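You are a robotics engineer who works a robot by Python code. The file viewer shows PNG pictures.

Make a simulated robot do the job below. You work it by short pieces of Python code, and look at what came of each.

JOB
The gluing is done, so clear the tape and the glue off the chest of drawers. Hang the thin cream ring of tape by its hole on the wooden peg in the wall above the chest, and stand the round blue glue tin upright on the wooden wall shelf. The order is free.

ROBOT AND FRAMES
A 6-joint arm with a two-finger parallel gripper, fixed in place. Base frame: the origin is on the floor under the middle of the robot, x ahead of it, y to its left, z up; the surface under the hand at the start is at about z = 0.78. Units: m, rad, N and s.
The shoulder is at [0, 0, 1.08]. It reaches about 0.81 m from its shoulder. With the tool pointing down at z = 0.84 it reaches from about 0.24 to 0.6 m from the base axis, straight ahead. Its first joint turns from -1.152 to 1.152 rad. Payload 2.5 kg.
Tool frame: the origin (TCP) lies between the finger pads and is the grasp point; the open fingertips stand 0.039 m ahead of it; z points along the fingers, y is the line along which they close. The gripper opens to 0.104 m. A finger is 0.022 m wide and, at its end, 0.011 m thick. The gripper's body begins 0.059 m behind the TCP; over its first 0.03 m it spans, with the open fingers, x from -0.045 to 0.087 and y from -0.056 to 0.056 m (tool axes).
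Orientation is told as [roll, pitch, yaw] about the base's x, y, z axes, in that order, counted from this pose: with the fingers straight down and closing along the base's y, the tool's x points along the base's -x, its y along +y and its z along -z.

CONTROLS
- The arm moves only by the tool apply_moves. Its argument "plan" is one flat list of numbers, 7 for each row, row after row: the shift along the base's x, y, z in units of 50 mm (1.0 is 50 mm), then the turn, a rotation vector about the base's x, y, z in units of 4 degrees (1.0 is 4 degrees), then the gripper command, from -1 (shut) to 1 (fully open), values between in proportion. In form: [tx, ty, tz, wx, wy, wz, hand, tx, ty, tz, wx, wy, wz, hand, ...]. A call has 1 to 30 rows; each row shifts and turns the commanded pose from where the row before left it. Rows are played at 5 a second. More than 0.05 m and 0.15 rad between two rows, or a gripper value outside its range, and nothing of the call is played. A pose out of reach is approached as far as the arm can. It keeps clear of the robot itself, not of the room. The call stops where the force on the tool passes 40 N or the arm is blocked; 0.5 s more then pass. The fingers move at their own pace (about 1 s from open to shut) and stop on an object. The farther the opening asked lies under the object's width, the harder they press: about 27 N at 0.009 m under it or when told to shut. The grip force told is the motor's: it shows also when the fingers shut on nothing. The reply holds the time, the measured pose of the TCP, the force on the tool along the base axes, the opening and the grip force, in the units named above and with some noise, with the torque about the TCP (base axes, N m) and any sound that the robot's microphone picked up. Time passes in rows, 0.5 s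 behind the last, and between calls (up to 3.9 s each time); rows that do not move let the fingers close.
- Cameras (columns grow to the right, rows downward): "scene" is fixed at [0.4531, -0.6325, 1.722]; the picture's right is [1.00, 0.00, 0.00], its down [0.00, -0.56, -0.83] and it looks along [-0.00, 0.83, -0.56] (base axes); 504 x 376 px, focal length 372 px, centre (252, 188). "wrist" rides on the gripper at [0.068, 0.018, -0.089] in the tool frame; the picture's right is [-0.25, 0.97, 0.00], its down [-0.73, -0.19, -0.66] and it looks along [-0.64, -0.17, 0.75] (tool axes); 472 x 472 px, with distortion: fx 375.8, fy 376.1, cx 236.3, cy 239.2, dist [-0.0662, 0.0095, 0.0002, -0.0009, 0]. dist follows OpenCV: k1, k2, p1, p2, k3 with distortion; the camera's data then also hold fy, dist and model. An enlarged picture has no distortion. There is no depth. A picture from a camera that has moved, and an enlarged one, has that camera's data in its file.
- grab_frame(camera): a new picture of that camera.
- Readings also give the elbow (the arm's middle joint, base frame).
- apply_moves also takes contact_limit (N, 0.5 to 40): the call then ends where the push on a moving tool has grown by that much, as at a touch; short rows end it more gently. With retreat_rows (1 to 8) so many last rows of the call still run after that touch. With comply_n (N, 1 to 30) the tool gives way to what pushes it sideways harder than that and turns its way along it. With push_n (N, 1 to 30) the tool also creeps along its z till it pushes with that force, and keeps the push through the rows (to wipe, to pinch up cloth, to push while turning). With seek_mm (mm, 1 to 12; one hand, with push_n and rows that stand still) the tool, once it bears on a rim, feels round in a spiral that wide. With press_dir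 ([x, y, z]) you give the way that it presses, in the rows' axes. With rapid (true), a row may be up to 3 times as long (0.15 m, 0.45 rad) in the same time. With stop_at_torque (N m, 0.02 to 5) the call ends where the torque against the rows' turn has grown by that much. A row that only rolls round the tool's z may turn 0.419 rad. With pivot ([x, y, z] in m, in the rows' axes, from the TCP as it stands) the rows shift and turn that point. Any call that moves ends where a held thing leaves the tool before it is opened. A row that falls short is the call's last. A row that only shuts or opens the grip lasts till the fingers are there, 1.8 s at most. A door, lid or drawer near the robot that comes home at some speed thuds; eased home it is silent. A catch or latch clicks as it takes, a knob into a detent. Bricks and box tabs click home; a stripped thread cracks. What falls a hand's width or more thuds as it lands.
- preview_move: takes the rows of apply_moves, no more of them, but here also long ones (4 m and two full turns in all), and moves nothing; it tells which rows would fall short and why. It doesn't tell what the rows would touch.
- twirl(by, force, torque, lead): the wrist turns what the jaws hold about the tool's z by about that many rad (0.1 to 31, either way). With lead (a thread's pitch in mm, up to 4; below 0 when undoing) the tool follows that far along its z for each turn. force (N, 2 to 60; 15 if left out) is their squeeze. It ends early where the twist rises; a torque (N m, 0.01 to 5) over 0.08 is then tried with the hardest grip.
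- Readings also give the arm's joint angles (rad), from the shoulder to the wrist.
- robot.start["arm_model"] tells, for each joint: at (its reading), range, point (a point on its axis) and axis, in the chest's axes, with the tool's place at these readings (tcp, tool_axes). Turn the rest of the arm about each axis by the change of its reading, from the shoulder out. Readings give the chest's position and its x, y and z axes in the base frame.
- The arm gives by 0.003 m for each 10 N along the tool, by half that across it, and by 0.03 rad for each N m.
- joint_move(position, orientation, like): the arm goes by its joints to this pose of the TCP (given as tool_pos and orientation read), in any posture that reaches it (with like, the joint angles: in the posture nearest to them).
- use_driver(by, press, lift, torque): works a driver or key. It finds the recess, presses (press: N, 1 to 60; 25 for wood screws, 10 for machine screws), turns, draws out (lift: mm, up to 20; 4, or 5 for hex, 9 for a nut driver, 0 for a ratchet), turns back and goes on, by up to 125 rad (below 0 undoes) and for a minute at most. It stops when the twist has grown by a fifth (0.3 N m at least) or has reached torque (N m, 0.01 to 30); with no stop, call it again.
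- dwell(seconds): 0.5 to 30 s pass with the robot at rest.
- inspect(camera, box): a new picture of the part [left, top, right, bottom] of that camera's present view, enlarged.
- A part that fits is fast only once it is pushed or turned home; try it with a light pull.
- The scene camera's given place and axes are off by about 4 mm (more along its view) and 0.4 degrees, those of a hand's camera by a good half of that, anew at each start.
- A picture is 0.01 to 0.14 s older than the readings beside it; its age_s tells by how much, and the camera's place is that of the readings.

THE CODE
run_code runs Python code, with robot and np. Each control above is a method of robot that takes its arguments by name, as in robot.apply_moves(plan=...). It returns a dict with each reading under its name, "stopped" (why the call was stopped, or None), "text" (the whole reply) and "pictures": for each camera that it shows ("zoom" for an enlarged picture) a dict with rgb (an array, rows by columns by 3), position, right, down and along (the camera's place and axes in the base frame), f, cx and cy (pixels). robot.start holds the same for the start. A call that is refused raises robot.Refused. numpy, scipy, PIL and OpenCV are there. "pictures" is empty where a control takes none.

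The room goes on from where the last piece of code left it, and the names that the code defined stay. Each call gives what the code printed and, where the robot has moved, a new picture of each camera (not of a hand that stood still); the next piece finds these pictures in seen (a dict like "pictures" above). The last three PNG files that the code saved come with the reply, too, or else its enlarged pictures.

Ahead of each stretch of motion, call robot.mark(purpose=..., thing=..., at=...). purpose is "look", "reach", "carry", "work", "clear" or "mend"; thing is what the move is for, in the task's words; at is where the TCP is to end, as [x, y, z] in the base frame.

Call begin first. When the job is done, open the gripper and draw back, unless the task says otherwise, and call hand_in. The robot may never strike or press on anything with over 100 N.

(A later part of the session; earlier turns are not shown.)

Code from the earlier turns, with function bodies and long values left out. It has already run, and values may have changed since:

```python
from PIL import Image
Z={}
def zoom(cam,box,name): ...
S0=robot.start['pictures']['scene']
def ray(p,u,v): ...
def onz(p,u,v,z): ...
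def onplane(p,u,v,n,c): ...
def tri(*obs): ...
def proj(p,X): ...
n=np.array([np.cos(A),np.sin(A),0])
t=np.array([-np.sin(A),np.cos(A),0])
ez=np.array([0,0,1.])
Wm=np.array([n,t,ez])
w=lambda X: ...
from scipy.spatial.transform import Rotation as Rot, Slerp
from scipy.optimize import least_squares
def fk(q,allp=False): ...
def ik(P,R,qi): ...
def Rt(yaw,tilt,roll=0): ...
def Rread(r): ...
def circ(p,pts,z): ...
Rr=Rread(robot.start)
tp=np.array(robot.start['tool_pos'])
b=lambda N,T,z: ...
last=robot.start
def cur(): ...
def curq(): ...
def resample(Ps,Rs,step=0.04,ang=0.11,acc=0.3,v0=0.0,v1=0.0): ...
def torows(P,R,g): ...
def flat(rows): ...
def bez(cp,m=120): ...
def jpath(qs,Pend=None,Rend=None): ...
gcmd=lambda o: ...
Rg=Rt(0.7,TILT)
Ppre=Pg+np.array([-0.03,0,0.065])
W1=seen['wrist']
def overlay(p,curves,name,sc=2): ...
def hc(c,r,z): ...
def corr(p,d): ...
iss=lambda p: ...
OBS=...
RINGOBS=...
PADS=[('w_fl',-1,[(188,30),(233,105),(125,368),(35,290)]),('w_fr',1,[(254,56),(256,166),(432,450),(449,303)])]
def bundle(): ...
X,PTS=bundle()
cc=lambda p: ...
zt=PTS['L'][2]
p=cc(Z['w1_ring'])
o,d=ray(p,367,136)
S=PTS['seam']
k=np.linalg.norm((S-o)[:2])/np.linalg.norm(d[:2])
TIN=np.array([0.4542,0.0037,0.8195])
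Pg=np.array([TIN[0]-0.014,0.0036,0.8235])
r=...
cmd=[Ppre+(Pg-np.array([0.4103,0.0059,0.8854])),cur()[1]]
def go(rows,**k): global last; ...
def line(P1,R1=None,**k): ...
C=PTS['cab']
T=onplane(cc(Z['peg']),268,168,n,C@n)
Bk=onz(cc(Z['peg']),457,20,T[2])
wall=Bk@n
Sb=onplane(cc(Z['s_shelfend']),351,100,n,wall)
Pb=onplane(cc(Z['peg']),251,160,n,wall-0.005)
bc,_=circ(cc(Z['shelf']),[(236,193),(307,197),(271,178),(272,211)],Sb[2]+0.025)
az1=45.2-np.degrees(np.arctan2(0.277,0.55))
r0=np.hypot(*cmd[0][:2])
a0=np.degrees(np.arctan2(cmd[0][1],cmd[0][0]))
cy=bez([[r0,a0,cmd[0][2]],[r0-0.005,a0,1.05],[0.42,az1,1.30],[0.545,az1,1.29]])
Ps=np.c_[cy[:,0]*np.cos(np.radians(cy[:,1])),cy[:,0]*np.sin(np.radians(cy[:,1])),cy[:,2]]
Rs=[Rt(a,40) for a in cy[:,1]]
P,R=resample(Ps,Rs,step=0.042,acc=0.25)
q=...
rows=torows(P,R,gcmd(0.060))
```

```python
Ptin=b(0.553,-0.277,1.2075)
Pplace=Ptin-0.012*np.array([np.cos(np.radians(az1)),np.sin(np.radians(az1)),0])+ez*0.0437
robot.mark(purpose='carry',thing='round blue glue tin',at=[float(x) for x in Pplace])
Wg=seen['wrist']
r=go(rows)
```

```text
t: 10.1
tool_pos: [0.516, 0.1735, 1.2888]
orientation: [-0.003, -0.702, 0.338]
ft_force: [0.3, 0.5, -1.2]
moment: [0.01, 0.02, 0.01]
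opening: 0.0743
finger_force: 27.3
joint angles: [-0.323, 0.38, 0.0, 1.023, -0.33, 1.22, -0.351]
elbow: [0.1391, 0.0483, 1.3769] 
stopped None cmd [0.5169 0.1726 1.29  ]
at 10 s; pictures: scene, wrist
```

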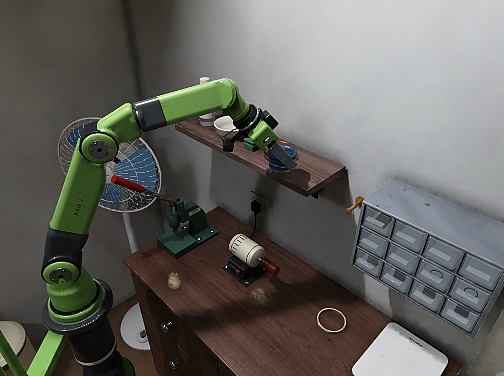

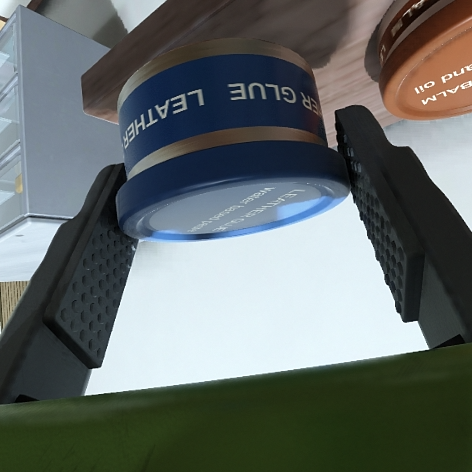

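```python
W2=seen['wrist']
c_,e=tri((cc(W2),83,110),(cc(Z['s_shelfend']),109,254));print('shelf corner',w(c_),e)
c_,e=tri((cc(W2),81,76),(cc(Z['s_shelfend']),107,295));print('shelf corner low',w(c_),e)
c_,e=tri((cc(W2),27,216),(cc(Z['peg']),268,168));print('cab top corner',w(c_),e)
seg=lambda a,b_:np.linspace(a,b_,40)
overlay(cc(W2),[hc(Ptin,0.037,1.2075),hc(bc,bc[2],1.2325),seg(b(0.4988,-0.3292,1.2075),b(0.4988,-0.1,1.2075)),seg(b(0.4988,-0.3292,1.2075),b(0.667,-0.3292,1.2075))],'ov')
```

```text
shelf corner [ 0.4967 -0.3309  1.2098] [0.0005, 0.0005]
shelf corner low [ 0.4974 -0.3314  1.1901] [0.0005, 0.0005]
cab top corner [ 0.5268 -0.462   1.226 ] [0.0013, 0.0013]
at 10 s; pictures: ov.png
```

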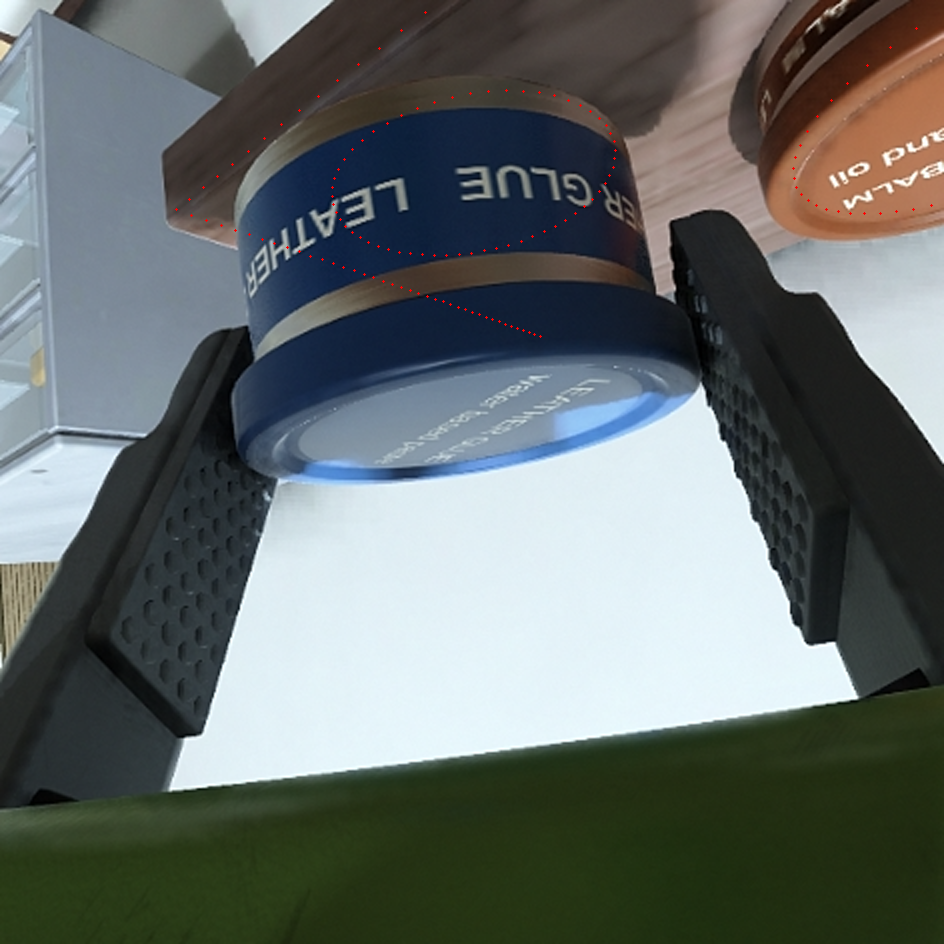

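```python
Ptin=b(0.550,-0.280,1.210)
u1=np.array([np.cos(np.radians(az1)),np.sin(np.radians(az1)),0])
Pplace=Ptin-0.012*u1+ez*0.0437
robot.mark(purpose='carry',thing='round blue glue tin',at=[float(x) for x in Pplace])
Ph=Pplace+ez*0.009
Ps=bez([cmd[0],np.r_[Ph[:2],cmd[0][2]-0.003],Ph])
Rs=Slerp([0,1],Rot.from_matrix([cmd[1],Rt(18.2,40)]))(np.linspace(0,1,len(Ps))).as_matrix()
P,R=resample(Ps,Rs,step=0.02,acc=0.35)
rows=torows(P,R,gcmd(0.060))
down=[[0,0,-0.002/0.05,0,0,0,gcmd(0.060)]]*8
pv=robot.preview_move(plan=flat(rows+down))['text'];print(pv)
if 'every row' in pv:
    r=go(rows)
    if not r['stopped']: r=go(down,contact_limit=2.5)
```

```text
every row is in reach
t: 11.8
tool_pos: [0.5745, 0.191, 1.2621]
orientation: [-0.003, -0.697, 0.316]
ft_force: [0.6, 0.3, -1.0]
moment: [-0.03, 0.0, 0.0]
opening: 0.0743
finger_force: 27.4
joint angles: [-0.323, 0.632, 0.0, 0.691, -0.379, 1.323, -0.365]
elbow: [0.208, 0.0652, 1.3285] 
stopped None cmd [0.5748 0.1892 1.2627]
t: 13.8
tool_pos: [0.5751, 0.1901, 1.2548]
orientation: [-0.004, -0.698, 0.318]
ft_force: [0.4, -0.1, -0.8]
moment: [-0.01, -0.04, 0.01]
opening: 0.0743
finger_force: 26.8
joint angles: [-0.321, 0.609, 0.0, 0.77, -0.353, 1.253, -0.342]
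elbow: [0.2011, 0.064, 1.3364]
stopped in row 7: the force on the tool changed by as much as was asked; the commanded pose now lies on the row's line, as far along as the tool got 
stopped stopped in row 7: the force on the tool changed by as much as was asked; the commanded pose now lies on the row's line, as far along as the tool got cmd [0.5751 0.1901 1.2548]
at 14 s; pictures: scene, wrist
```

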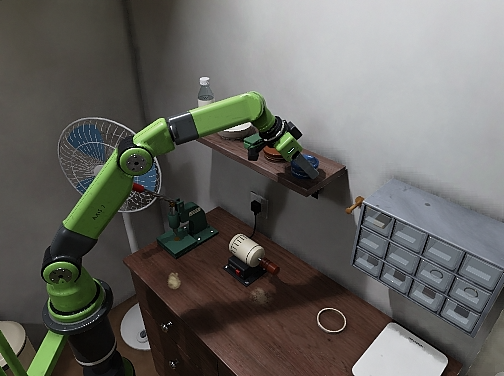

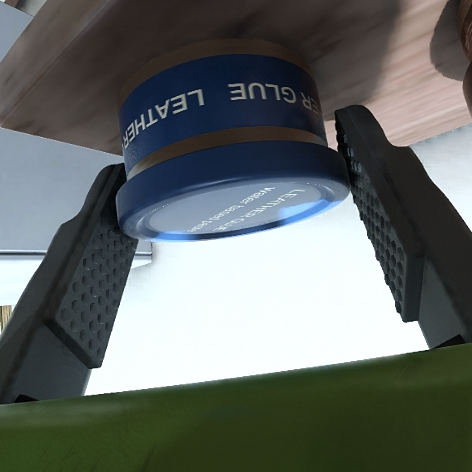

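```python
zoom('scene',[265,135,355,203],'s_placed')
def grid(x,y,z,d=0.008):
    g=[np.linspace(a,b_,max(2,int(abs(b_-a)/d)+1)) for a,b_ in (x,y,z)]
    return np.array(np.meshgrid(*g)).reshape(3,-1).T
def hand(o):
    h=o/2;L=[]
    for s in(1,-1):
        L+=[grid((-.011,.011),(s*h,s*(h+.011)),(0.015,.039),.005),grid((-.011,.011),(s*h,s*(h+.018)),(-.059,.015),.006)]
    L+=[grid((-.028,.028),(-.056,.056),(-.12,-.059)),grid((-.05,0),(-.03,.03),(-.12,-.059)),grid((0.03,.097),(-.005,.042),(-.125,-.07)),grid((-.045,.045),(-.05,.05),(-.255,-.12))]
    return np.vstack(L)
BOX={'shelf':((.497,.667),(-.331,.224),(1.19,1.21)),'cab':((.515,.667),(-.80,-.462),(1.03,1.228)),'wall':((.667,.9),(-1,1),(0,2)),'table':((.215,.665),(-.8,.23),(0,.78)),'bracket':((.53,.667),(-.28,-.23),(1.08,1.19))}
k1=w(onz(cc(S0),278,270,0.85));k2=w(onz(cc(S0),232,243,0.87));print('motor',k1,k2)
BOX['motor']=((k1[0]-.08,k1[0]+.06),(k1[1]-.01,k2[1]+.02),(.78,.92))
CYL={'tin':(0.550,-0.280,0.0375,1.21,1.25),'balm':(.579,-.166,.046,1.21,1.238)}
def clear(P,R,o,extra=None):
    H=hand(o) if extra is None else np.vstack([hand(o),extra])
    Xw=(H@R.T+P)@Wm.T;out={}
    for k,bx in BOX.items():
        bx=np.array(bx);d=np.maximum(np.maximum(bx[:,0]-Xw,Xw-bx[:,1]),0);out[k]=round(float(np.linalg.norm(d,axis=1).min()),3)
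    for k,(a,b_,r_,z0,z1) in CYL.items():
        dr=np.maximum(np.hypot(Xw[:,0]-a,Xw[:,1]-b_)-r_,0);dz=np.maximum(np.maximum(z0-Xw[:,2],Xw[:,2]-z1),0);out[k]=round(float(np.hypot(dr,dz).min()),3)
    return out
RING=np.array([0.6836,0.0599,0.792]);azr=np.degrees(np.arctan2(RING[1],RING[0]));rr=np.hypot(*RING[:2])
pol=lambda r_,a,z:np.array([r_*np.cos(np.radians(a)),r_*np.sin(np.radians(a)),z])
for th in (20,22,24,26):
    Rk=Rt(azr,th);low=Rk@np.array([.011,0,.039]);con=Rk@np.array([.004,0,.033])
    Pk=np.r_[RING[:2]-con[:2],0.7815-low[2]];print(th,Pk,ik(Pk,Rk,[0,1.3,0,.8,0,.7,0]))
TH=24;Rk=Rt(azr,TH);low=Rk@np.array([.011,0,.039]);con=Rk@np.array([.004,0,.033]);Pk=np.r_[RING[:2]-con[:2],0.7815-low[2]]
rk=np.hypot(*Pk[:2])
r0=np.hypot(*cmd[0][:2]);a0=np.degrees(np.arctan2(cmd[0][1],cmd[0][0]));z0=cmd[0][2]-0.001
cy=bez([[r0,a0,z0,40],[r0-0.10,a0,z0+0.06,40],[0.44,a0-2,z0+0.07,38],[0.44,azr,1.10,32],[rk-0.05,azr,0.95,TH],[rk-0.022,azr,Pk[2]+0.05,TH]])
Ps=[pol(*c[:3]) for c in cy];Rs=[Rt(c[1],c[3]) for c in cy]
P,R=resample(Ps,Rs,step=0.042,acc=0.25)
P[0]=cmd[0]-ez*0.001;R[0]=cmd[1]
op=np.interp(np.arange(len(P)),[0,5,8],[0.088,0.088,0.104])
q=curq()
for p_,r_,o_ in zip(P,R,op):
    q,e=ik(p_,r_,q);print(w(p_),clear(p_,r_,o_),q[[3,5]],round(e,4))
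rel=[[0,0,-0.02,0,0,0,gcmd(0.060)],[0]*6+[gcmd(0.088)]]
rows=torows(P,R,gcmd(op[1:]));print(len(rows),robot.preview_move(plan=flat(rel+rows))['text'])
```

```text
s_placed (376, 504, 3) {'position': array([ 0.4531, -0.6325,  1.722 ]), 'right': array([1.    , 0.0006, 0.    ]), 'down': array([ 0.0003, -0.5577, -0.8301]), 'along': array([-0.0005,  0.8301, -0.5577]), 'f': 2057.1, 'cx': -68.7, 'cy': 293.1, 'age_s': 0.034}
motor [ 0.517  -0.2365  0.85  ] [ 0.4842 -0.0578  0.87  ]
20 [0.6761 0.0592 0.8219] (array([-0.0874,  1.5931,  0.    ,  0.1836, -0.3193,  1.1682, -0.3194]), np.float64(0.005871941417093671))
22 [0.675  0.0591 0.8218] (array([-0.0874,  1.5958,  0.    ,  0.1843, -0.3117,  1.1447, -0.3118]), np.float64(0.0003247453184422531))
24 [0.6739 0.059  0.8216] (array([-0.0873,  1.4644,  0.    ,  0.49  , -0.2356,  0.8949, -0.2356]), np.float64(1.9429157911856392e-07))
26 [0.6728 0.059  0.8214] (array([-0.0873,  1.4125,  0.    ,  0.6215, -0.197 ,  0.7595, -0.1971]), np.float64(7.862065281572664e-08))
[ 0.5401 -0.2741  1.2538] {'shelf': 0.007, 'cab': 0.124, 'wall': 0.072, 'table': 0.437, 'bracket': 0.027, 'motor': 0.297, 'tin': 0.006, 'balm': 0.008} [0.7623 1.2571] 0.0
[ 0.5357 -0.2719  1.2568] {'shelf': 0.01, 'cab': 0.126, 'wall': 0.077, 'table': 0.44, 'bracket': 0.03, 'motor': 0.3, 'tin': 0.006, 'balm': 0.007} [0.7895 1.2498] 0.0
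[ 0.5232 -0.2659  1.2645] {'shelf': 0.018, 'cab': 0.133, 'wall': 0.089, 'table': 0.448, 'bracket': 0.038, 'motor': 0.308, 'tin': 0.006, 'balm': 0.01} [0.8574 1.2352] 0.0
[ 0.5016 -0.2569  1.2756] {'shelf': 0.029, 'cab': 0.143, 'wall': 0.111, 'table': 0.459, 'bracket': 0.049, 'motor': 0.319, 'tin': 0.01, 'balm': 0.016} [0.9604 1.2187] 0.0
[ 0.468  -0.2472  1.2833] {'shelf': 0.036, 'cab': 0.16, 'wall': 0.144, 'table': 0.466, 'bracket': 0.064, 'motor': 0.326, 'tin': 0.029, 'balm': 0.035} [1.1127 1.1893] 0.0
[ 0.4318 -0.2464  1.2669] {'shelf': 0.031, 'cab': 0.173, 'wall': 0.18, 'table': 0.449, 'bracket': 0.07, 'motor': 0.309, 'tin': 0.05, 'balm': 0.058} [1.3134 1.1042] 0.0
[ 0.4136 -0.2562  1.2317] {'shelf': 0.026, 'cab': 0.175, 'wall': 0.196, 'table': 0.414, 'bracket': 0.062, 'motor': 0.274, 'tin': 0.059, 'balm': 0.077} [1.4642 0.9894] 0.0
[ 0.4071 -0.2698  1.1934] {'shelf': 0.038, 'cab': 0.17, 'wall': 0.201, 'table': 0.375, 'bracket': 0.064, 'motor': 0.235, 'tin': 0.071, 'balm': 0.09} [1.5574 0.8804] 0.0
[ 0.407  -0.2851  1.1553] {'shelf': 0.051, 'cab': 0.161, 'wall': 0.199, 'table': 0.337, 'bracket': 0.062, 'motor': 0.197, 'tin': 0.081, 'balm': 0.105} [1.6079 0.784 ] 0.0
[ 0.4109 -0.3017  1.1178] {'shelf': 0.059, 'cab': 0.149, 'wall': 0.195, 'table': 0.299, 'bracket': 0.058, 'motor': 0.159, 'tin': 0.076, 'balm': 0.118} [1.6224 0.7037] 0.0
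[ 0.418  -0.3191  1.0812] {'shelf': 0.059, 'cab': 0.135, 'wall': 0.188, 'table': 0.262, 'bracket': 0.056, 'motor': 0.125, 'tin': 0.082, 'balm': 0.132} [1.6044 0.6427] 0.0
[ 0.4276 -0.3371  1.0454] {'shelf': 0.056, 'cab': 0.119, 'wall': 0.178, 'table': 0.226, 'bracket': 0.059, 'motor': 0.098, 'tin': 0.078, 'balm': 0.138} [1.5553 0.6037] 0.0
[ 0.4393 -0.3554  1.0105] {'shelf': 0.055, 'cab': 0.109, 'wall': 0.166, 'table': 0.191, 'bracket': 0.062, 'motor': 0.083, 'tin': 0.078, 'balm': 0.143} [1.476  0.5887] 0.0
[ 0.453  -0.3738  0.9763] {'shelf': 0.052, 'cab': 0.085, 'wall': 0.153, 'table': 0.156, 'bracket': 0.068, 'motor': 0.081, 'tin': 0.075, 'balm': 0.147} [1.3659 0.5989] 0.0
[ 0.4683 -0.3918  0.9426] {'shelf': 0.046, 'cab': 0.062, 'wall': 0.138, 'table': 0.123, 'bracket': 0.071, 'motor': 0.066, 'tin': 0.071, 'balm': 0.149} [1.2236 0.6349] 0.0
[ 0.4826 -0.4067  0.913 ] {'shelf': 0.041, 'cab': 0.054, 'wall': 0.124, 'table': 0.093, 'bracket': 0.077, 'motor': 0.058, 'tin': 0.075, 'balm': 0.158} [1.0706 0.6866] 0.0
[ 0.4928 -0.4162  0.8911] {'shelf': 0.052, 'cab': 0.049, 'wall': 0.114, 'table': 0.071, 'bracket': 0.078, 'motor': 0.06, 'tin': 0.088, 'balm': 0.168} [0.9463 0.731 ] 0.0
[ 0.4983 -0.4209  0.877 ] {'shelf': 0.064, 'cab': 0.048, 'wall': 0.108, 'table': 0.057, 'bracket': 0.078, 'motor': 0.06, 'tin': 0.098, 'balm': 0.175} [0.8717 0.754 ] 0.0
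[ 0.4999 -0.4224  0.8716] {'shelf': 0.069, 'cab': 0.049, 'wall': 0.107, 'table': 0.051, 'bracket': 0.078, 'motor': 0.06, 'tin': 0.103, 'balm': 0.178} [0.8478 0.759 ] 0.0
18 every row is in reach
at 14 s; pictures: scene, wrist, s_placed.png
```

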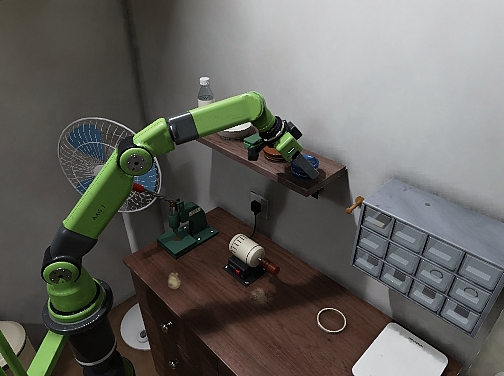

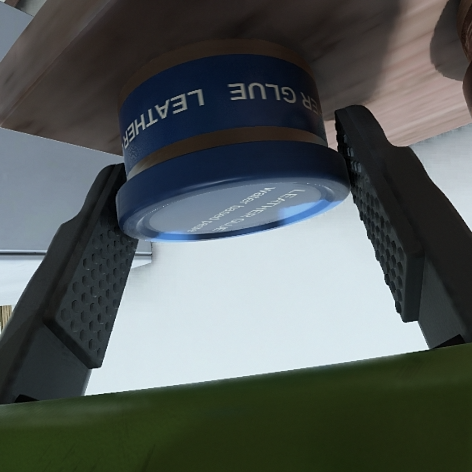

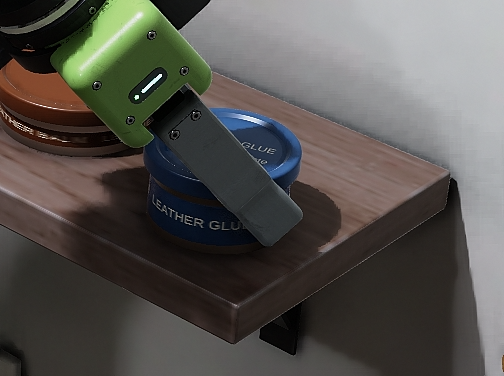

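```python
Ps=np.array(Ps);Rs=np.array(Rs);Rs[0]=cmd[1]
i=int(np.argmax(Ps@n<0.445))
Pa,Ra=resample(Ps[:i+1],Rs[:i+1],step=0.04,acc=0.3,v1=0.3)
Pb_,Rb=resample(Ps[i:],Rs[i:],step=0.042,acc=0.25,v0=0.2)
robot.mark(purpose='clear',thing='round blue glue tin',at=[float(x) for x in Pa[-1]])
r=go(rel+[[0]*6+[gcmd(0.088)]]+torows(Pa,Ra,gcmd(0.088)))
W3=robot.grab_frame(camera='wrist')['pictures']['wrist'];Image.fromarray(W3['rgb']).save('w3.png')
if not r['stopped']:
    robot.mark(purpose='reach',thing='thin cream ring of tape',at=[float(x) for x in Pk])
    r=go(torows(Pb_,Rb,1.0))
```

```text
t: 16.2
tool_pos: [0.4874, 0.1419, 1.2782]
orientation: [0.008, -0.674, 0.285]
ft_force: [-0.2, 0.3, -0.1]
moment: [-0.01, -0.01, 0.03]
opening: 0.0885
finger_force: 0.0
joint angles: [-0.279, 0.257, 0.0, 1.236, -0.298, 1.143, -0.321]
elbow: [0.1065, 0.0332, 1.3918] 
stopped None cmd [0.4872 0.143  1.2773]
t: 19.5
tool_pos: [0.6513, 0.0548, 0.8721]
orientation: [0.004, -0.419, 0.092]
ft_force: [-0.6, 1.3, -0.8]
moment: [0.0, 0.01, 0.01]
opening: 0.1042
finger_force: 0.0
joint angles: [-0.082, 1.215, 0.0, 0.866, -0.183, 0.745, -0.208]
elbow: [0.3168, 0.0254, 1.1704] 
stopped None cmd [0.652  0.0571 0.8716]
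at 19 s; pictures: scene, wrist, w3.png
```

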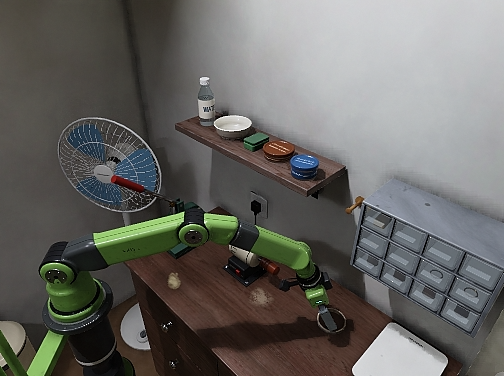

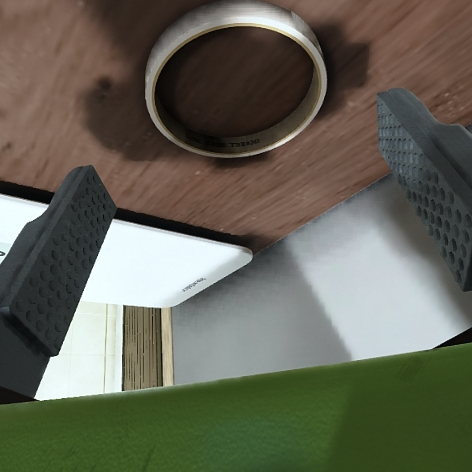

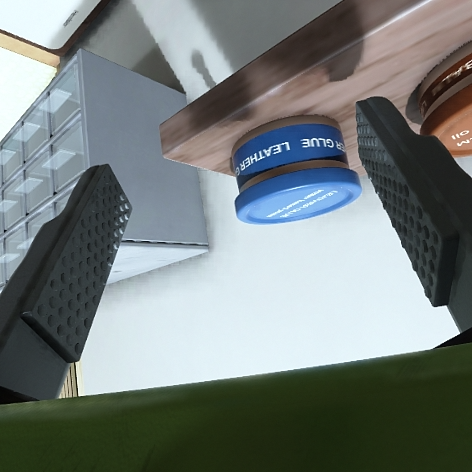

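```python
W4=seen['wrist']
zoom('wrist',[135,0,335,200],'w4_ring')
overlay(cc(Z['w4_ring']),[hc(RING,0.0417,0.792),hc(RING,0.0417,0.780)],'ov')
```

```text
w4_ring (472, 472, 3) {'position': array([0.5518, 0.0634, 0.9242]), 'right': array([0.1409, 0.9843, 0.1061]), 'down': array([ 0.4133, -0.1559,  0.8972]), 'along': array([ 0.8997, -0.0825, -0.4287]), 'f': 854.0, 'cx': 238.4, 'cy': 561.0, 'age_s': 0.032}
at 19 s; pictures: w4_ring.png, ov.png
```

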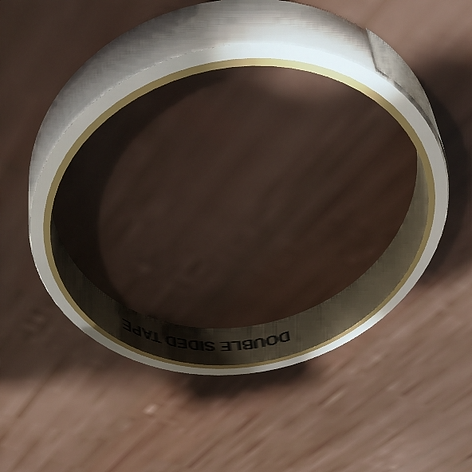

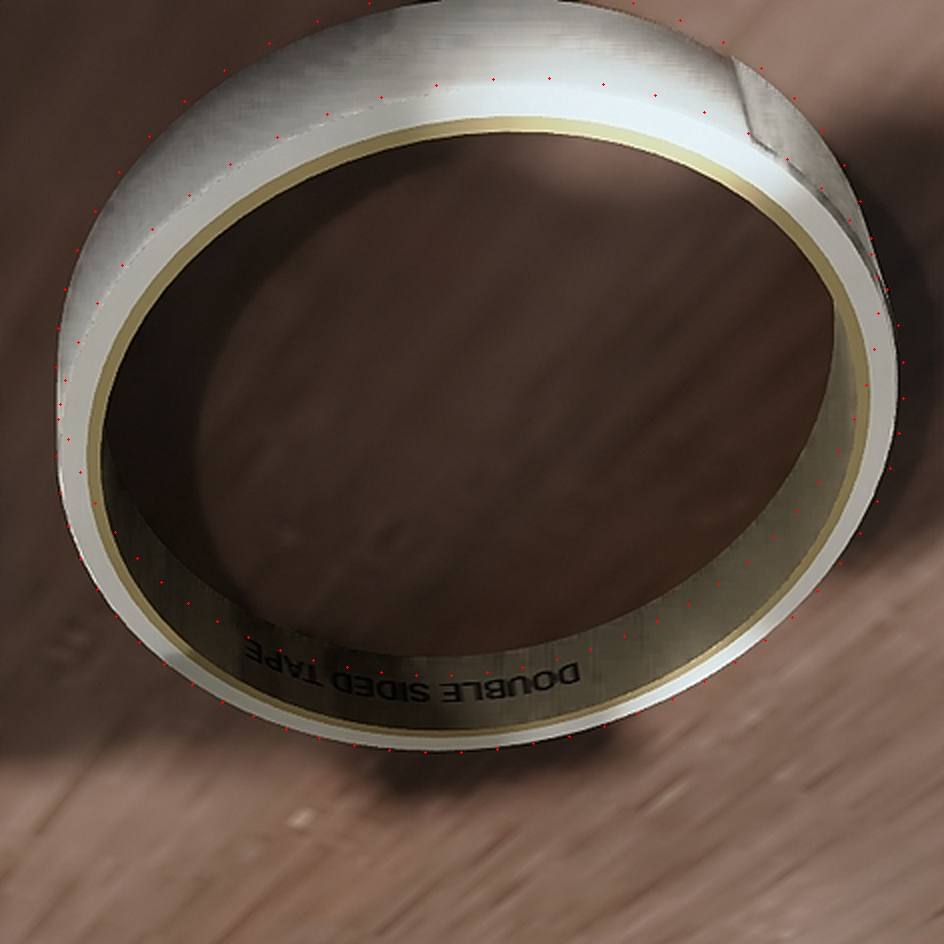

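```python
Ps=bez([cmd[0],Pk+np.array([-0.004,0,0.025]),Pk+ez*0.005])
Rs=Slerp([0,1],Rot.from_matrix([cmd[1],Rk]))(np.linspace(0,1,len(Ps))).as_matrix()
P,R=resample(Ps,Rs,step=0.018,acc=0.35)
r=go(torows(P,R,1.0)+[[0,0,-0.0025/0.05,0,0,0,1.0]]*2)
zoom('scene',[296,294,368,348],'s_ring2')
```

```text
t: 21.4
tool_pos: [0.6742, 0.0595, 0.8207]
orientation: [0.003, -0.421, 0.089]
ft_force: [-0.7, 0.3, 1.6]
moment: [-0.01, 0.0, 0.0]
opening: 0.1042
finger_force: 0.0
joint angles: [-0.086, 1.463, 0.0, 0.501, -0.225, 0.883, -0.241]
elbow: [0.3299, 0.0275, 1.0878] 
stopped None cmd [0.6739 0.059  0.8216]
s_ring2 (376, 504, 3) {'position': array([ 0.4531, -0.6325,  1.722 ]), 'right': array([1.    , 0.0006, 0.    ]), 'down': array([ 0.0003, -0.5577, -0.8301]), 'along': array([-0.0005,  0.8301, -0.5577]), 'f': 2590.5, 'cx': -305.0, 'cy': -738.1, 'age_s': 0.028}
at 21 s; pictures: scene, wrist, s_ring2.png
```

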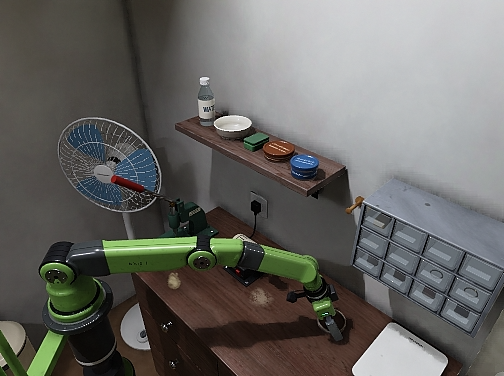

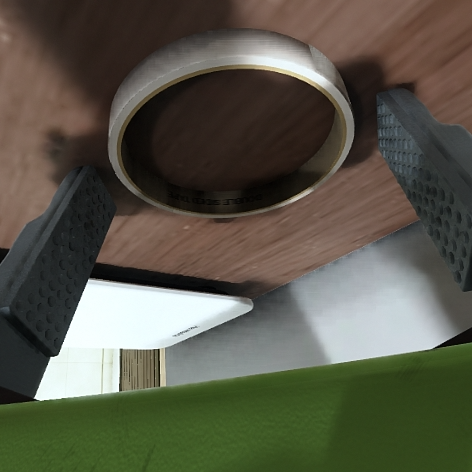

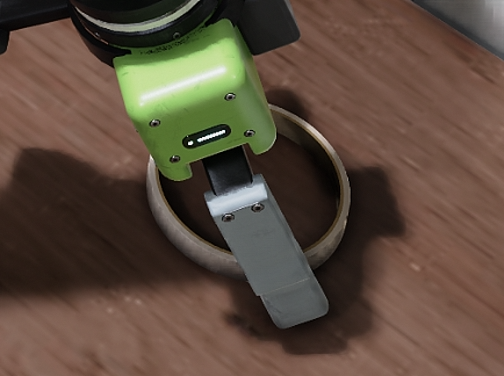

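```python
GR=gcmd(0.0775)
r=go([[0]*6+[GR]]*3)
```

```text
t: 22.6
tool_pos: [0.6741, 0.0594, 0.8206]
orientation: [0.003, -0.421, 0.089]
ft_force: [-0.3, 0.1, 0.0]
mean force: [0.22, -0.07, 0.04]
moment: [0.0, 0.01, 0.01]
opening: 0.0839
finger_force: 15.6
joint angles: [-0.086, 1.463, 0.0, 0.501, -0.225, 0.883, -0.241]
elbow: [0.3299, 0.0275, 1.0878] 
stopped None cmd [0.6739 0.059  0.8216]
at 23 s; pictures: scene, wrist
```

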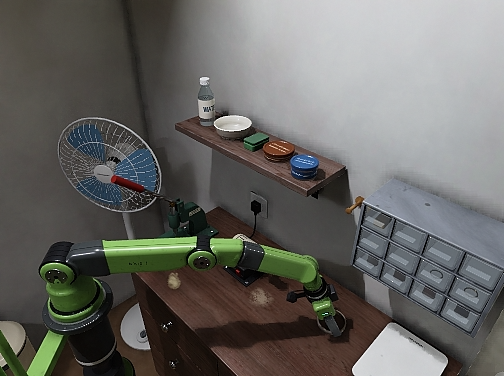

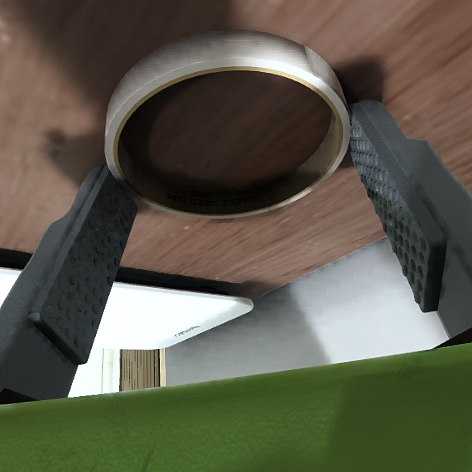

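```python
W5=seen['wrist']
Pc,Rc=cur();cT=Rc.T@(np.array([0.6836,0.0596,0.786])-Pc);cT[1]=0;aT=Rc.T@(-ez);print(cT,aT)
RINGT=np.vstack([(hc([0.6836,0.0596],0.042,z)-Pc)@Rc for z in(0.78,0.792)])
pg=cc(Z['peg']);Pb=onplane(pg,251,167,n,0.662);Pt=onplane(pg,177,228,t,Pb@t);print('peg',w(Pb),w(Pt))
Rh=Rt(37,102);Cpre=b(0.555,-0.383,1.113);Ppre=Cpre-Rh@cT
Wa=cmd[0]-0.2085*cmd[1][:,2];Wb=Ppre-0.2085*Rh[:,2]
cyl=lambda X:np.array([np.hypot(*X[:2]),np.degrees(np.arctan2(X[1],X[0])),X[2]])
ca,cb=cyl(Wa),cyl(Wb);print(ca,cb)
m=200;u=np.linspace(0,1,m)
cw=bez([ca,ca+[-0.005,0,0.05],[cb[0]+0.02,ca[1],cb[2]],cb],m)
sm=lambda x:(lambda y:y*y*(3-2*y))(np.clip(x,0,1))
tilt=bez([[TH],[TH-2],[62],[88],[102]],m)[:,0]
dl=(37-cb[1])*np.clip((u-0.55)/0.45,0,1)**1.6
Rs=np.array([Rt(c[1]+d,ti) for c,d,ti in zip(cw,dl,tilt)]);Ps=np.array([pol(*c)+0.2085*r_[:,2] for c,r_ in zip(cw,Rs)])
P,R=resample(Ps,Rs,step=0.035,ang=0.10,acc=0.2);P[0]=cmd[0];R[0]=cmd[1]
q=curq()
for p_,r_ in zip(P,R):
    q,e=ik(p_,r_,q);c=clear(p_,r_,0.084,RINGT);print(w(p_+r_@cT),[c[k] for k in('shelf','cab','wall','table','bracket','motor')],q,round(e,4))
rows=torows(P,R,GR);print(len(rows),robot.preview_move(plan=flat(rows))['text'])
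def camat(P_,R_):
    p=dict(cc(W5));M=R_@Rc.T
    p['position']=P_+M@(p['position']-Pc)
    for k in('right','down','along'):p[k]=M@p[k]
    return p
print(proj(camat(Ppre,Rh),[Pb,Pt]))
```

```text
[0.0055 0.     0.0355] [ 0.4087 -0.0027  0.9127]
peg [ 0.662  -0.392   1.1226] [ 0.6046 -0.392   1.1202]
[0.5916 5.0077 1.0121] [ 0.4718 -2.4727  1.0676]
[ 0.5239 -0.4426  0.787 ] [0.12, 0.054, 0.096, 0.001, 0.08, 0.068] [-0.0873  1.4645  0.      0.49   -0.2356  0.8949 -0.2356] 0.0
[ 0.5234 -0.4421  0.7908] [0.116, 0.053, 0.097, 0.005, 0.079, 0.068] [-0.0873  1.4486  0.      0.5113 -0.2339  0.8893 -0.234 ] 0.0
[ 0.5247 -0.4434  0.8012] [0.107, 0.051, 0.096, 0.014, 0.078, 0.067] [-0.0872  1.4047  0.      0.5785 -0.219   0.8375 -0.2191] 0.0
[ 0.5291 -0.4474  0.8138] [0.098, 0.05, 0.091, 0.025, 0.078, 0.068] [-0.0869  1.3557  0.      0.6606 -0.1921  0.7417 -0.1922] 0.0
[ 0.5352 -0.4533  0.828 ] [0.09, 0.048, 0.085, 0.036, 0.079, 0.07] [-0.0861  1.3084  0.      0.7438 -0.1592  0.6213 -0.1593] 0.0
[ 0.5422 -0.4607  0.845 ] [0.085, 0.039, 0.079, 0.05, 0.08, 0.073] [-0.0846  1.2606  0.      0.8305 -0.1208  0.4764 -0.121 ] 0.0
[ 0.549  -0.4686  0.8643] [0.084, 0.034, 0.072, 0.066, 0.081, 0.076] [-0.0823  1.2155  0.      0.9147 -0.0801  0.3192 -0.0806] 0.0
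[ 0.5543 -0.4759  0.8844] [0.087, 0.026, 0.068, 0.082, 0.083, 0.08] [-0.0793  1.176   0.      0.9902 -0.0411  0.166  -0.0421] 0.0
[ 0.5578 -0.4826  0.9053] [0.092, 0.017, 0.065, 0.1, 0.085, 0.085] [-0.0756  1.1403  0.      1.0598  0.0023  0.0156 -0.0101] 0.0
[ 0.5595 -0.4886  0.9271] [0.099, 0.007, 0.064, 0.118, 0.088, 0.09] [-0.0709  1.1076  0.      1.1249  0.0324 -0.133   0.0341] 0.0
[ 0.5591 -0.4939  0.9497] [0.103, 0.007, 0.065, 0.133, 0.091, 0.095] [-0.0652  1.0771  0.      1.1866  0.0691 -0.2805  0.0717] 0.0
[ 0.5601 -0.4943  0.9725] [0.105, 0.014, 0.066, 0.143, 0.094, 0.1] [-0.0583  1.049   0.      1.2445  0.0441 -0.4254  0.1584] 0.0
[ 0.5622 -0.49    0.9945] [0.104, 0.0, 0.066, 0.154, 0.091, 0.104] [-0.0504  1.0241  0.      1.2969  0.0025 -0.5647  0.2513] 0.0
[ 0.5644 -0.4821  1.0153] [0.101, 0.0, 0.066, 0.165, 0.088, 0.106] [-0.0414  1.002   0.      1.3441 -0.0396 -0.699   0.3394] 0.0
[ 0.5662 -0.4713  1.0347] [0.095, 0.0, 0.068, 0.175, 0.086, 0.107] [-0.0314  0.9827  0.      1.3862 -0.0807 -0.8288  0.4236] 0.0
[ 0.5673 -0.458   1.0526] [0.091, 0.0, 0.069, 0.185, 0.082, 0.107] [-0.0203  0.9658  0.      1.4236 -0.1207 -0.9546  0.5054] 0.0
[ 0.5671 -0.443   1.0689] [0.081, 0.0, 0.072, 0.193, 0.073, 0.107] [-0.0081  0.9514  0.      1.4561 -0.1598 -1.0765  0.5859] 0.0
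[ 0.5656 -0.4266  1.0835] [0.07, 0.0, 0.077, 0.198, 0.065, 0.106] [ 0.0052  0.9393  0.      1.484  -0.1979 -1.1948  0.666 ] 0.0
[ 0.5631 -0.4114  1.0951] [0.062, 0.0, 0.082, 0.203, 0.057, 0.105] [ 0.0179  0.9305  0.      1.5046 -0.2309 -1.2969  0.7372] 0.0
[ 0.5601 -0.3992  1.1032] [0.059, 0.009, 0.088, 0.206, 0.05, 0.104] [ 0.0284  0.9248  0.      1.5182 -0.2562 -1.3752  0.7933] 0.0
[ 0.5575 -0.3904  1.1087] [0.058, 0.016, 0.092, 0.208, 0.044, 0.104] [ 0.0364  0.9213  0.      1.5266 -0.274  -1.4309  0.8341] 0.0
[ 0.5557 -0.385   1.1119] [0.053, 0.021, 0.095, 0.21, 0.04, 0.104] [ 0.0413  0.9194  0.      1.5312 -0.2847 -1.4649  0.8593] 0.0
[ 0.555 -0.383  1.113] [0.051, 0.022, 0.096, 0.21, 0.038, 0.104] [ 0.0432  0.9188  0.      1.5328 -0.2887 -1.4775  0.8688] 0.0
22 every row is in reach
[[236.99    31.2126]
 [224.9122  85.6393]]
at 23 s; pictures: scene, wrist
```

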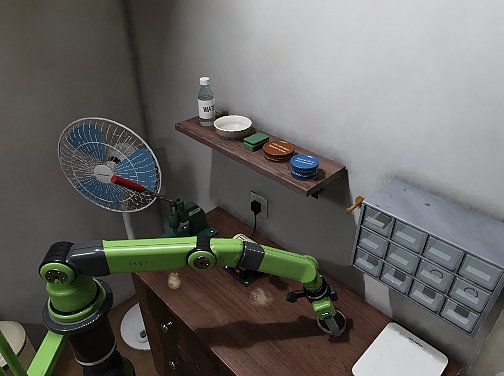

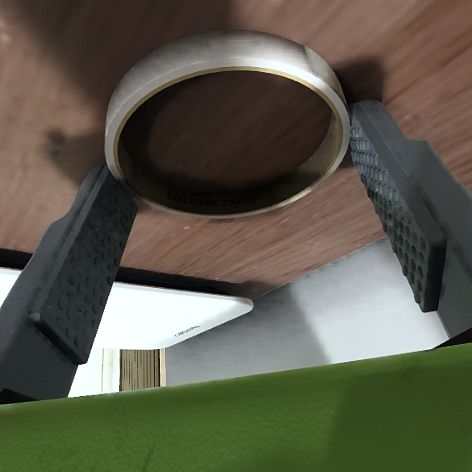

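```python
Cpre=b(0.545,-0.378,1.113);Ppre=Cpre-Rh@cT
C0=cmd[0]+cmd[1]@cT
Cs=bez([C0,C0+ez*0.09,b(0.465,-0.375,0.98),b(0.485,-0.368,1.105),Cpre],m)
tilt=bez([[TH],[TH+2],[68],[97],[102]],m)[:,0]
azs=np.degrees(np.arctan2(Cs[:,1],Cs[:,0]))
dl=(37-azs[-1])*sm((u-0.40)/0.60)
Rs=np.array([Rt(a+d,ti) for a,d,ti in zip(azs,dl,tilt)]);Ps=np.array([c-r_@cT for c,r_ in zip(Cs,Rs)])
P,R=resample(Ps,Rs,step=0.03,ang=0.105,acc=0.22);P[0]=cmd[0];R[0]=cmd[1]
q=curq()
for p_,r_ in zip(P,R):
    q,e=ik(p_,r_,q);c=clear(p_,r_,0.084,RINGT);print(w(p_+r_@cT),[c[k] for k in('shelf','cab','wall','table','bracket','motor')],q,round(e,4))
rows=torows(P,R,GR);print(len(rows),robot.preview_move(plan=flat(rows))['text'])
print(proj(camat(Ppre,Rh),[Pb,Pt]))
```

```text
[ 0.5239 -0.4426  0.787 ] [0.12, 0.054, 0.096, 0.001, 0.08, 0.068] [-0.0873  1.4645  0.      0.49   -0.2356  0.8949 -0.2356] 0.0
[ 0.5239 -0.4426  0.7906] [0.117, 0.053, 0.096, 0.004, 0.08, 0.068] [-0.0874  1.4508  0.      0.5078 -0.2335  0.8878 -0.2336] 0.0
[ 0.5235 -0.4421  0.8002] [0.108, 0.051, 0.097, 0.014, 0.078, 0.067] [-0.0875  1.4072  0.      0.573  -0.2231  0.8518 -0.2232] 0.0
[ 0.522  -0.4404  0.8158] [0.093, 0.051, 0.098, 0.028, 0.078, 0.064] [-0.0881  1.3272  0.      0.7044 -0.1977  0.7621 -0.1978] 0.0
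[ 0.5188 -0.4364  0.837 ] [0.077, 0.05, 0.102, 0.048, 0.077, 0.059] [-0.0894  1.2172  0.      0.8938 -0.1559  0.609  -0.156 ] 0.0
[ 0.5137 -0.4299  0.8633] [0.072, 0.055, 0.107, 0.07, 0.076, 0.055] [-0.0919  1.0915  0.      1.117  -0.1     0.3964 -0.1003] 0.0
[ 0.5082 -0.4224  0.8892] [0.082, 0.058, 0.113, 0.092, 0.075, 0.051] [-0.0953  0.9837  0.      1.315  -0.0436  0.1757 -0.0445] 0.0
[ 0.5034 -0.4152  0.9125] [0.097, 0.068, 0.119, 0.112, 0.075, 0.048] [-0.099   0.9014  0.      1.4726  0.0033 -0.0275  0.0104] 0.0
[ 0.4993 -0.4084  0.9345] [0.107, 0.075, 0.124, 0.13, 0.076, 0.046] [-0.1032  0.8375  0.      1.6021  0.0545 -0.2195  0.0556] 0.0
[ 0.4961 -0.402   0.9556] [0.114, 0.056, 0.128, 0.148, 0.074, 0.046] [-0.1057  0.7887  0.      1.7088  0.0859 -0.4026  0.1131] 0.0
[ 0.4939 -0.3963  0.9756] [0.117, 0.045, 0.132, 0.163, 0.071, 0.049] [-0.0999  0.7538  0.      1.7933  0.0762 -0.5744  0.1912] 0.0
[ 0.4927 -0.3912  0.9945] [0.115, 0.04, 0.136, 0.17, 0.072, 0.054] [-0.0857  0.7314  0.      1.8564  0.048  -0.734   0.2704] 0.0
[ 0.4926 -0.3867  1.0125] [0.109, 0.041, 0.139, 0.176, 0.064, 0.059] [-0.0646  0.7199  0.      1.8987  0.0092 -0.8815  0.3473] 0.0
[ 0.4935 -0.383   1.0296] [0.104, 0.045, 0.14, 0.183, 0.056, 0.066] [-0.0387  0.7181  0.      1.9206 -0.0363 -1.0169  0.4221] 0.0
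[ 0.4957 -0.3798  1.046 ] [0.101, 0.047, 0.14, 0.189, 0.048, 0.072] [-0.0105  0.7251  0.      1.9221 -0.0859 -1.1402  0.4962] 0.0
[ 0.4994 -0.3774  1.0618] [0.098, 0.046, 0.139, 0.196, 0.043, 0.079] [ 0.0172  0.7403  0.      1.9028 -0.1368 -1.2513  0.5712] 0.0
[ 0.5048 -0.3756  1.077 ] [0.082, 0.042, 0.137, 0.203, 0.041, 0.087] [ 0.0416  0.7637  0.      1.8618 -0.1861 -1.35    0.649 ] 0.0
[ 0.5126 -0.3748  1.0911] [0.068, 0.037, 0.132, 0.206, 0.038, 0.094] [ 0.059   0.795   0.      1.7997 -0.2287 -1.4318  0.7269] 0.0
[ 0.5218 -0.375   1.1018] [0.057, 0.034, 0.126, 0.208, 0.036, 0.099] [ 0.0659  0.8285  0.      1.7295 -0.2572 -1.4852  0.7914] 0.0
[ 0.5324 -0.3761  1.1091] [0.051, 0.032, 0.117, 0.21, 0.034, 0.102] [ 0.0635  0.8623  0.      1.6581 -0.2728 -1.5123  0.8385] 0.0
[ 0.5415 -0.3774  1.1124] [0.049, 0.028, 0.109, 0.21, 0.035, 0.102] [ 0.0559  0.8875  0.      1.6057 -0.2766 -1.5159  0.8602] 0.0
[ 0.545 -0.378  1.113] [0.048, 0.027, 0.106, 0.21, 0.035, 0.102] [ 0.052   0.8963  0.      1.5879 -0.2762 -1.5134  0.8643] 0.0
21 every row is in reach
[[230.0329  24.9044]
 [216.9952  75.6656]]
at 23 s; pictures: scene, wrist
```

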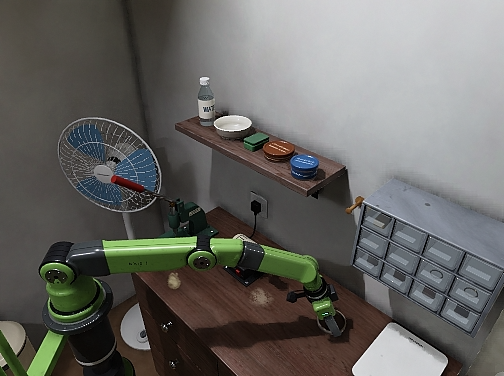

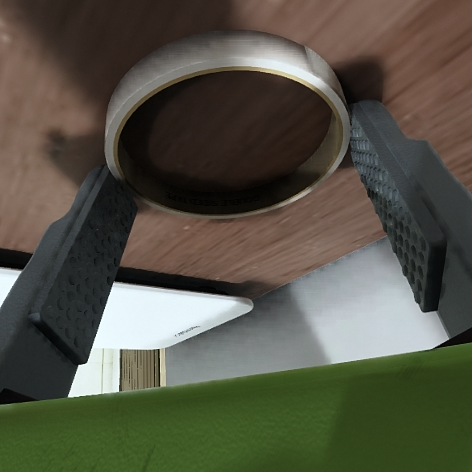

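```python
print('bracket',w(onplane(cc(Z['s_shelfend']),175,305,n,0.665)))
Cpre=b(0.548,-0.379,1.104)
Cs=bez([C0,C0+ez*0.09,b(0.465,-0.375,0.98),b(0.485,-0.368,1.10),Cpre],m)
azs=np.degrees(np.arctan2(Cs[:,1],Cs[:,0]));dl=(37-azs[-1])*sm((u-0.40)/0.60)
Rs=np.array([Rt(a+d,ti) for a,d,ti in zip(azs,dl,tilt)]);Ps=np.array([c-r_@cT for c,r_ in zip(Cs,Rs)])
P,R=resample(Ps,Rs,step=0.028,ang=0.10,acc=0.2);P[0]=cmd[0];R[0]=cmd[1]
mc=min(clear(p_,r_,0.084,RINGT)['cab'] for p_,r_ in zip(P,R))
rows=torows(P,R,GR);pv=robot.preview_move(plan=flat(rows))['text'];print(len(rows),pv,mc)
if 'every row' in pv and mc>0.022:
    robot.mark(purpose='carry',thing='thin cream ring of tape',at=[float(x) for x in b(0.628,-0.391,1.092)-Rh@cT])
    r=go(rows)
```

```text
bracket [ 0.665  -0.255   1.0617]
22 every row is in reach 0.026
t: 27.4
tool_pos: [0.6263, 0.0998, 1.0997]
orientation: [3.125, -1.361, -2.474]
ft_force: [-0.4, -0.6, 0.3]
moment: [-0.02, 0.01, 0.04]
opening: 0.0839
finger_force: 16.2
joint angles: [0.052, 0.925, 0.0, 1.571, -0.272, -1.527, 0.867]
elbow: [0.2799, -0.0142, 1.2549] 
stopped None cmd [0.6265 0.1002 1.102 ]
at 27 s; pictures: scene, wrist
```

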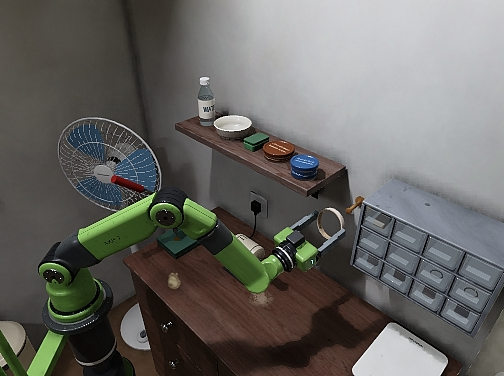

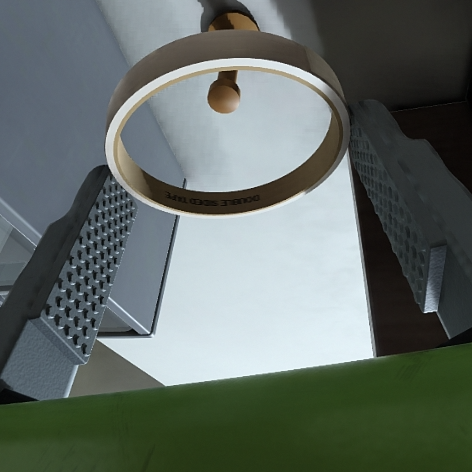

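```python
W6=seen['wrist']
zoom('wrist',[170,0,295,125],'w6_peg')
zoom('scene',[295,180,391,252],'s6')
```

```text
w6_peg (472, 472, 3) {'position': array([0.5577, 0.07  , 1.0159]), 'right': array([-0.6282,  0.7367,  0.2503]), 'down': array([-0.5149, -0.6348,  0.5761]), 'along': array([0.5834, 0.233 , 0.7781]), 'f': 1351.4, 'cx': 249.3, 'cy': 884.8, 'age_s': 0.029}
s6 (376, 504, 3) {'position': array([ 0.4531, -0.6325,  1.722 ]), 'right': array([1.    , 0.0006, 0.    ]), 'down': array([ 0.0003, -0.5577, -0.8301]), 'along': array([-0.0005,  0.8301, -0.5577]), 'f': 1942.9, 'cx': -223.2, 'cy': 41.8, 'age_s': 0.034}
at 27 s; pictures: w6_peg.png, s6.png
```

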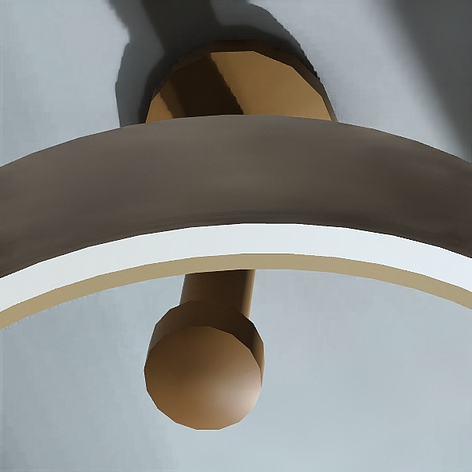

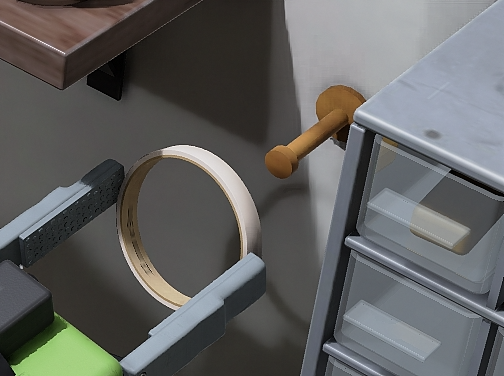

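```python
pw=cc(Z['w6_peg']);ps=cc(Z['s6'])
K,e=tri((pw,203,378),(pg,177,228));print('knob',w(K),K,e)
dep=(K-pw['position'])@pw['along'];print('knob dia',117/pw['f']*dep,'shaft dia',69/pw['f']*(dep+0.008))
Pb=onplane(pg,251,168,t,K@t);print('root (same t)',w(Pb));Pb2=onplane(pg,251,168,n,0.661);print('root (wall)',w(Pb2))
print('root tri',w(tri((pw,240,130),(pg,251,168))[0]))
Pc2,Rc2=cur();print('ring centre',w(Pc2+Rc2@cT))
ca_=np.linspace(0,2*np.pi,40)[:,None]
vc=lambda c,r_:c+r_*(np.cos(ca_)*t+np.sin(ca_)*ez)
overlay(ps,[RINGT@Rc2.T+Pc2,vc(K,0.007),seg(K,Pb),vc(Pb,0.015)],'ov')
overlay(pw,[RINGT@Rc2.T+Pc2,vc(K,0.007),seg(K,Pb),vc(Pb,0.015)],'ov2')
print('cab top corner',w(tri((cc(W6),153,335),(pg,268,168))[0]))
```

```text
knob [ 0.6046 -0.3925  1.1199] [0.7045 0.1525 1.1199] [0.0005, 0.0005]
knob dia 0.01571982857142088 shaft dia 0.009679133427112966
root (same t) [ 0.6612 -0.3925  1.1227]
root (wall) [ 0.661  -0.3925  1.1229]
root tri [ 0.6668 -0.3912  1.1177]
ring centre [ 0.5476 -0.379   1.1017]
cab top corner [ 0.5284 -0.4625  1.226 ]
at 27 s; pictures: ov.png, ov2.png
```

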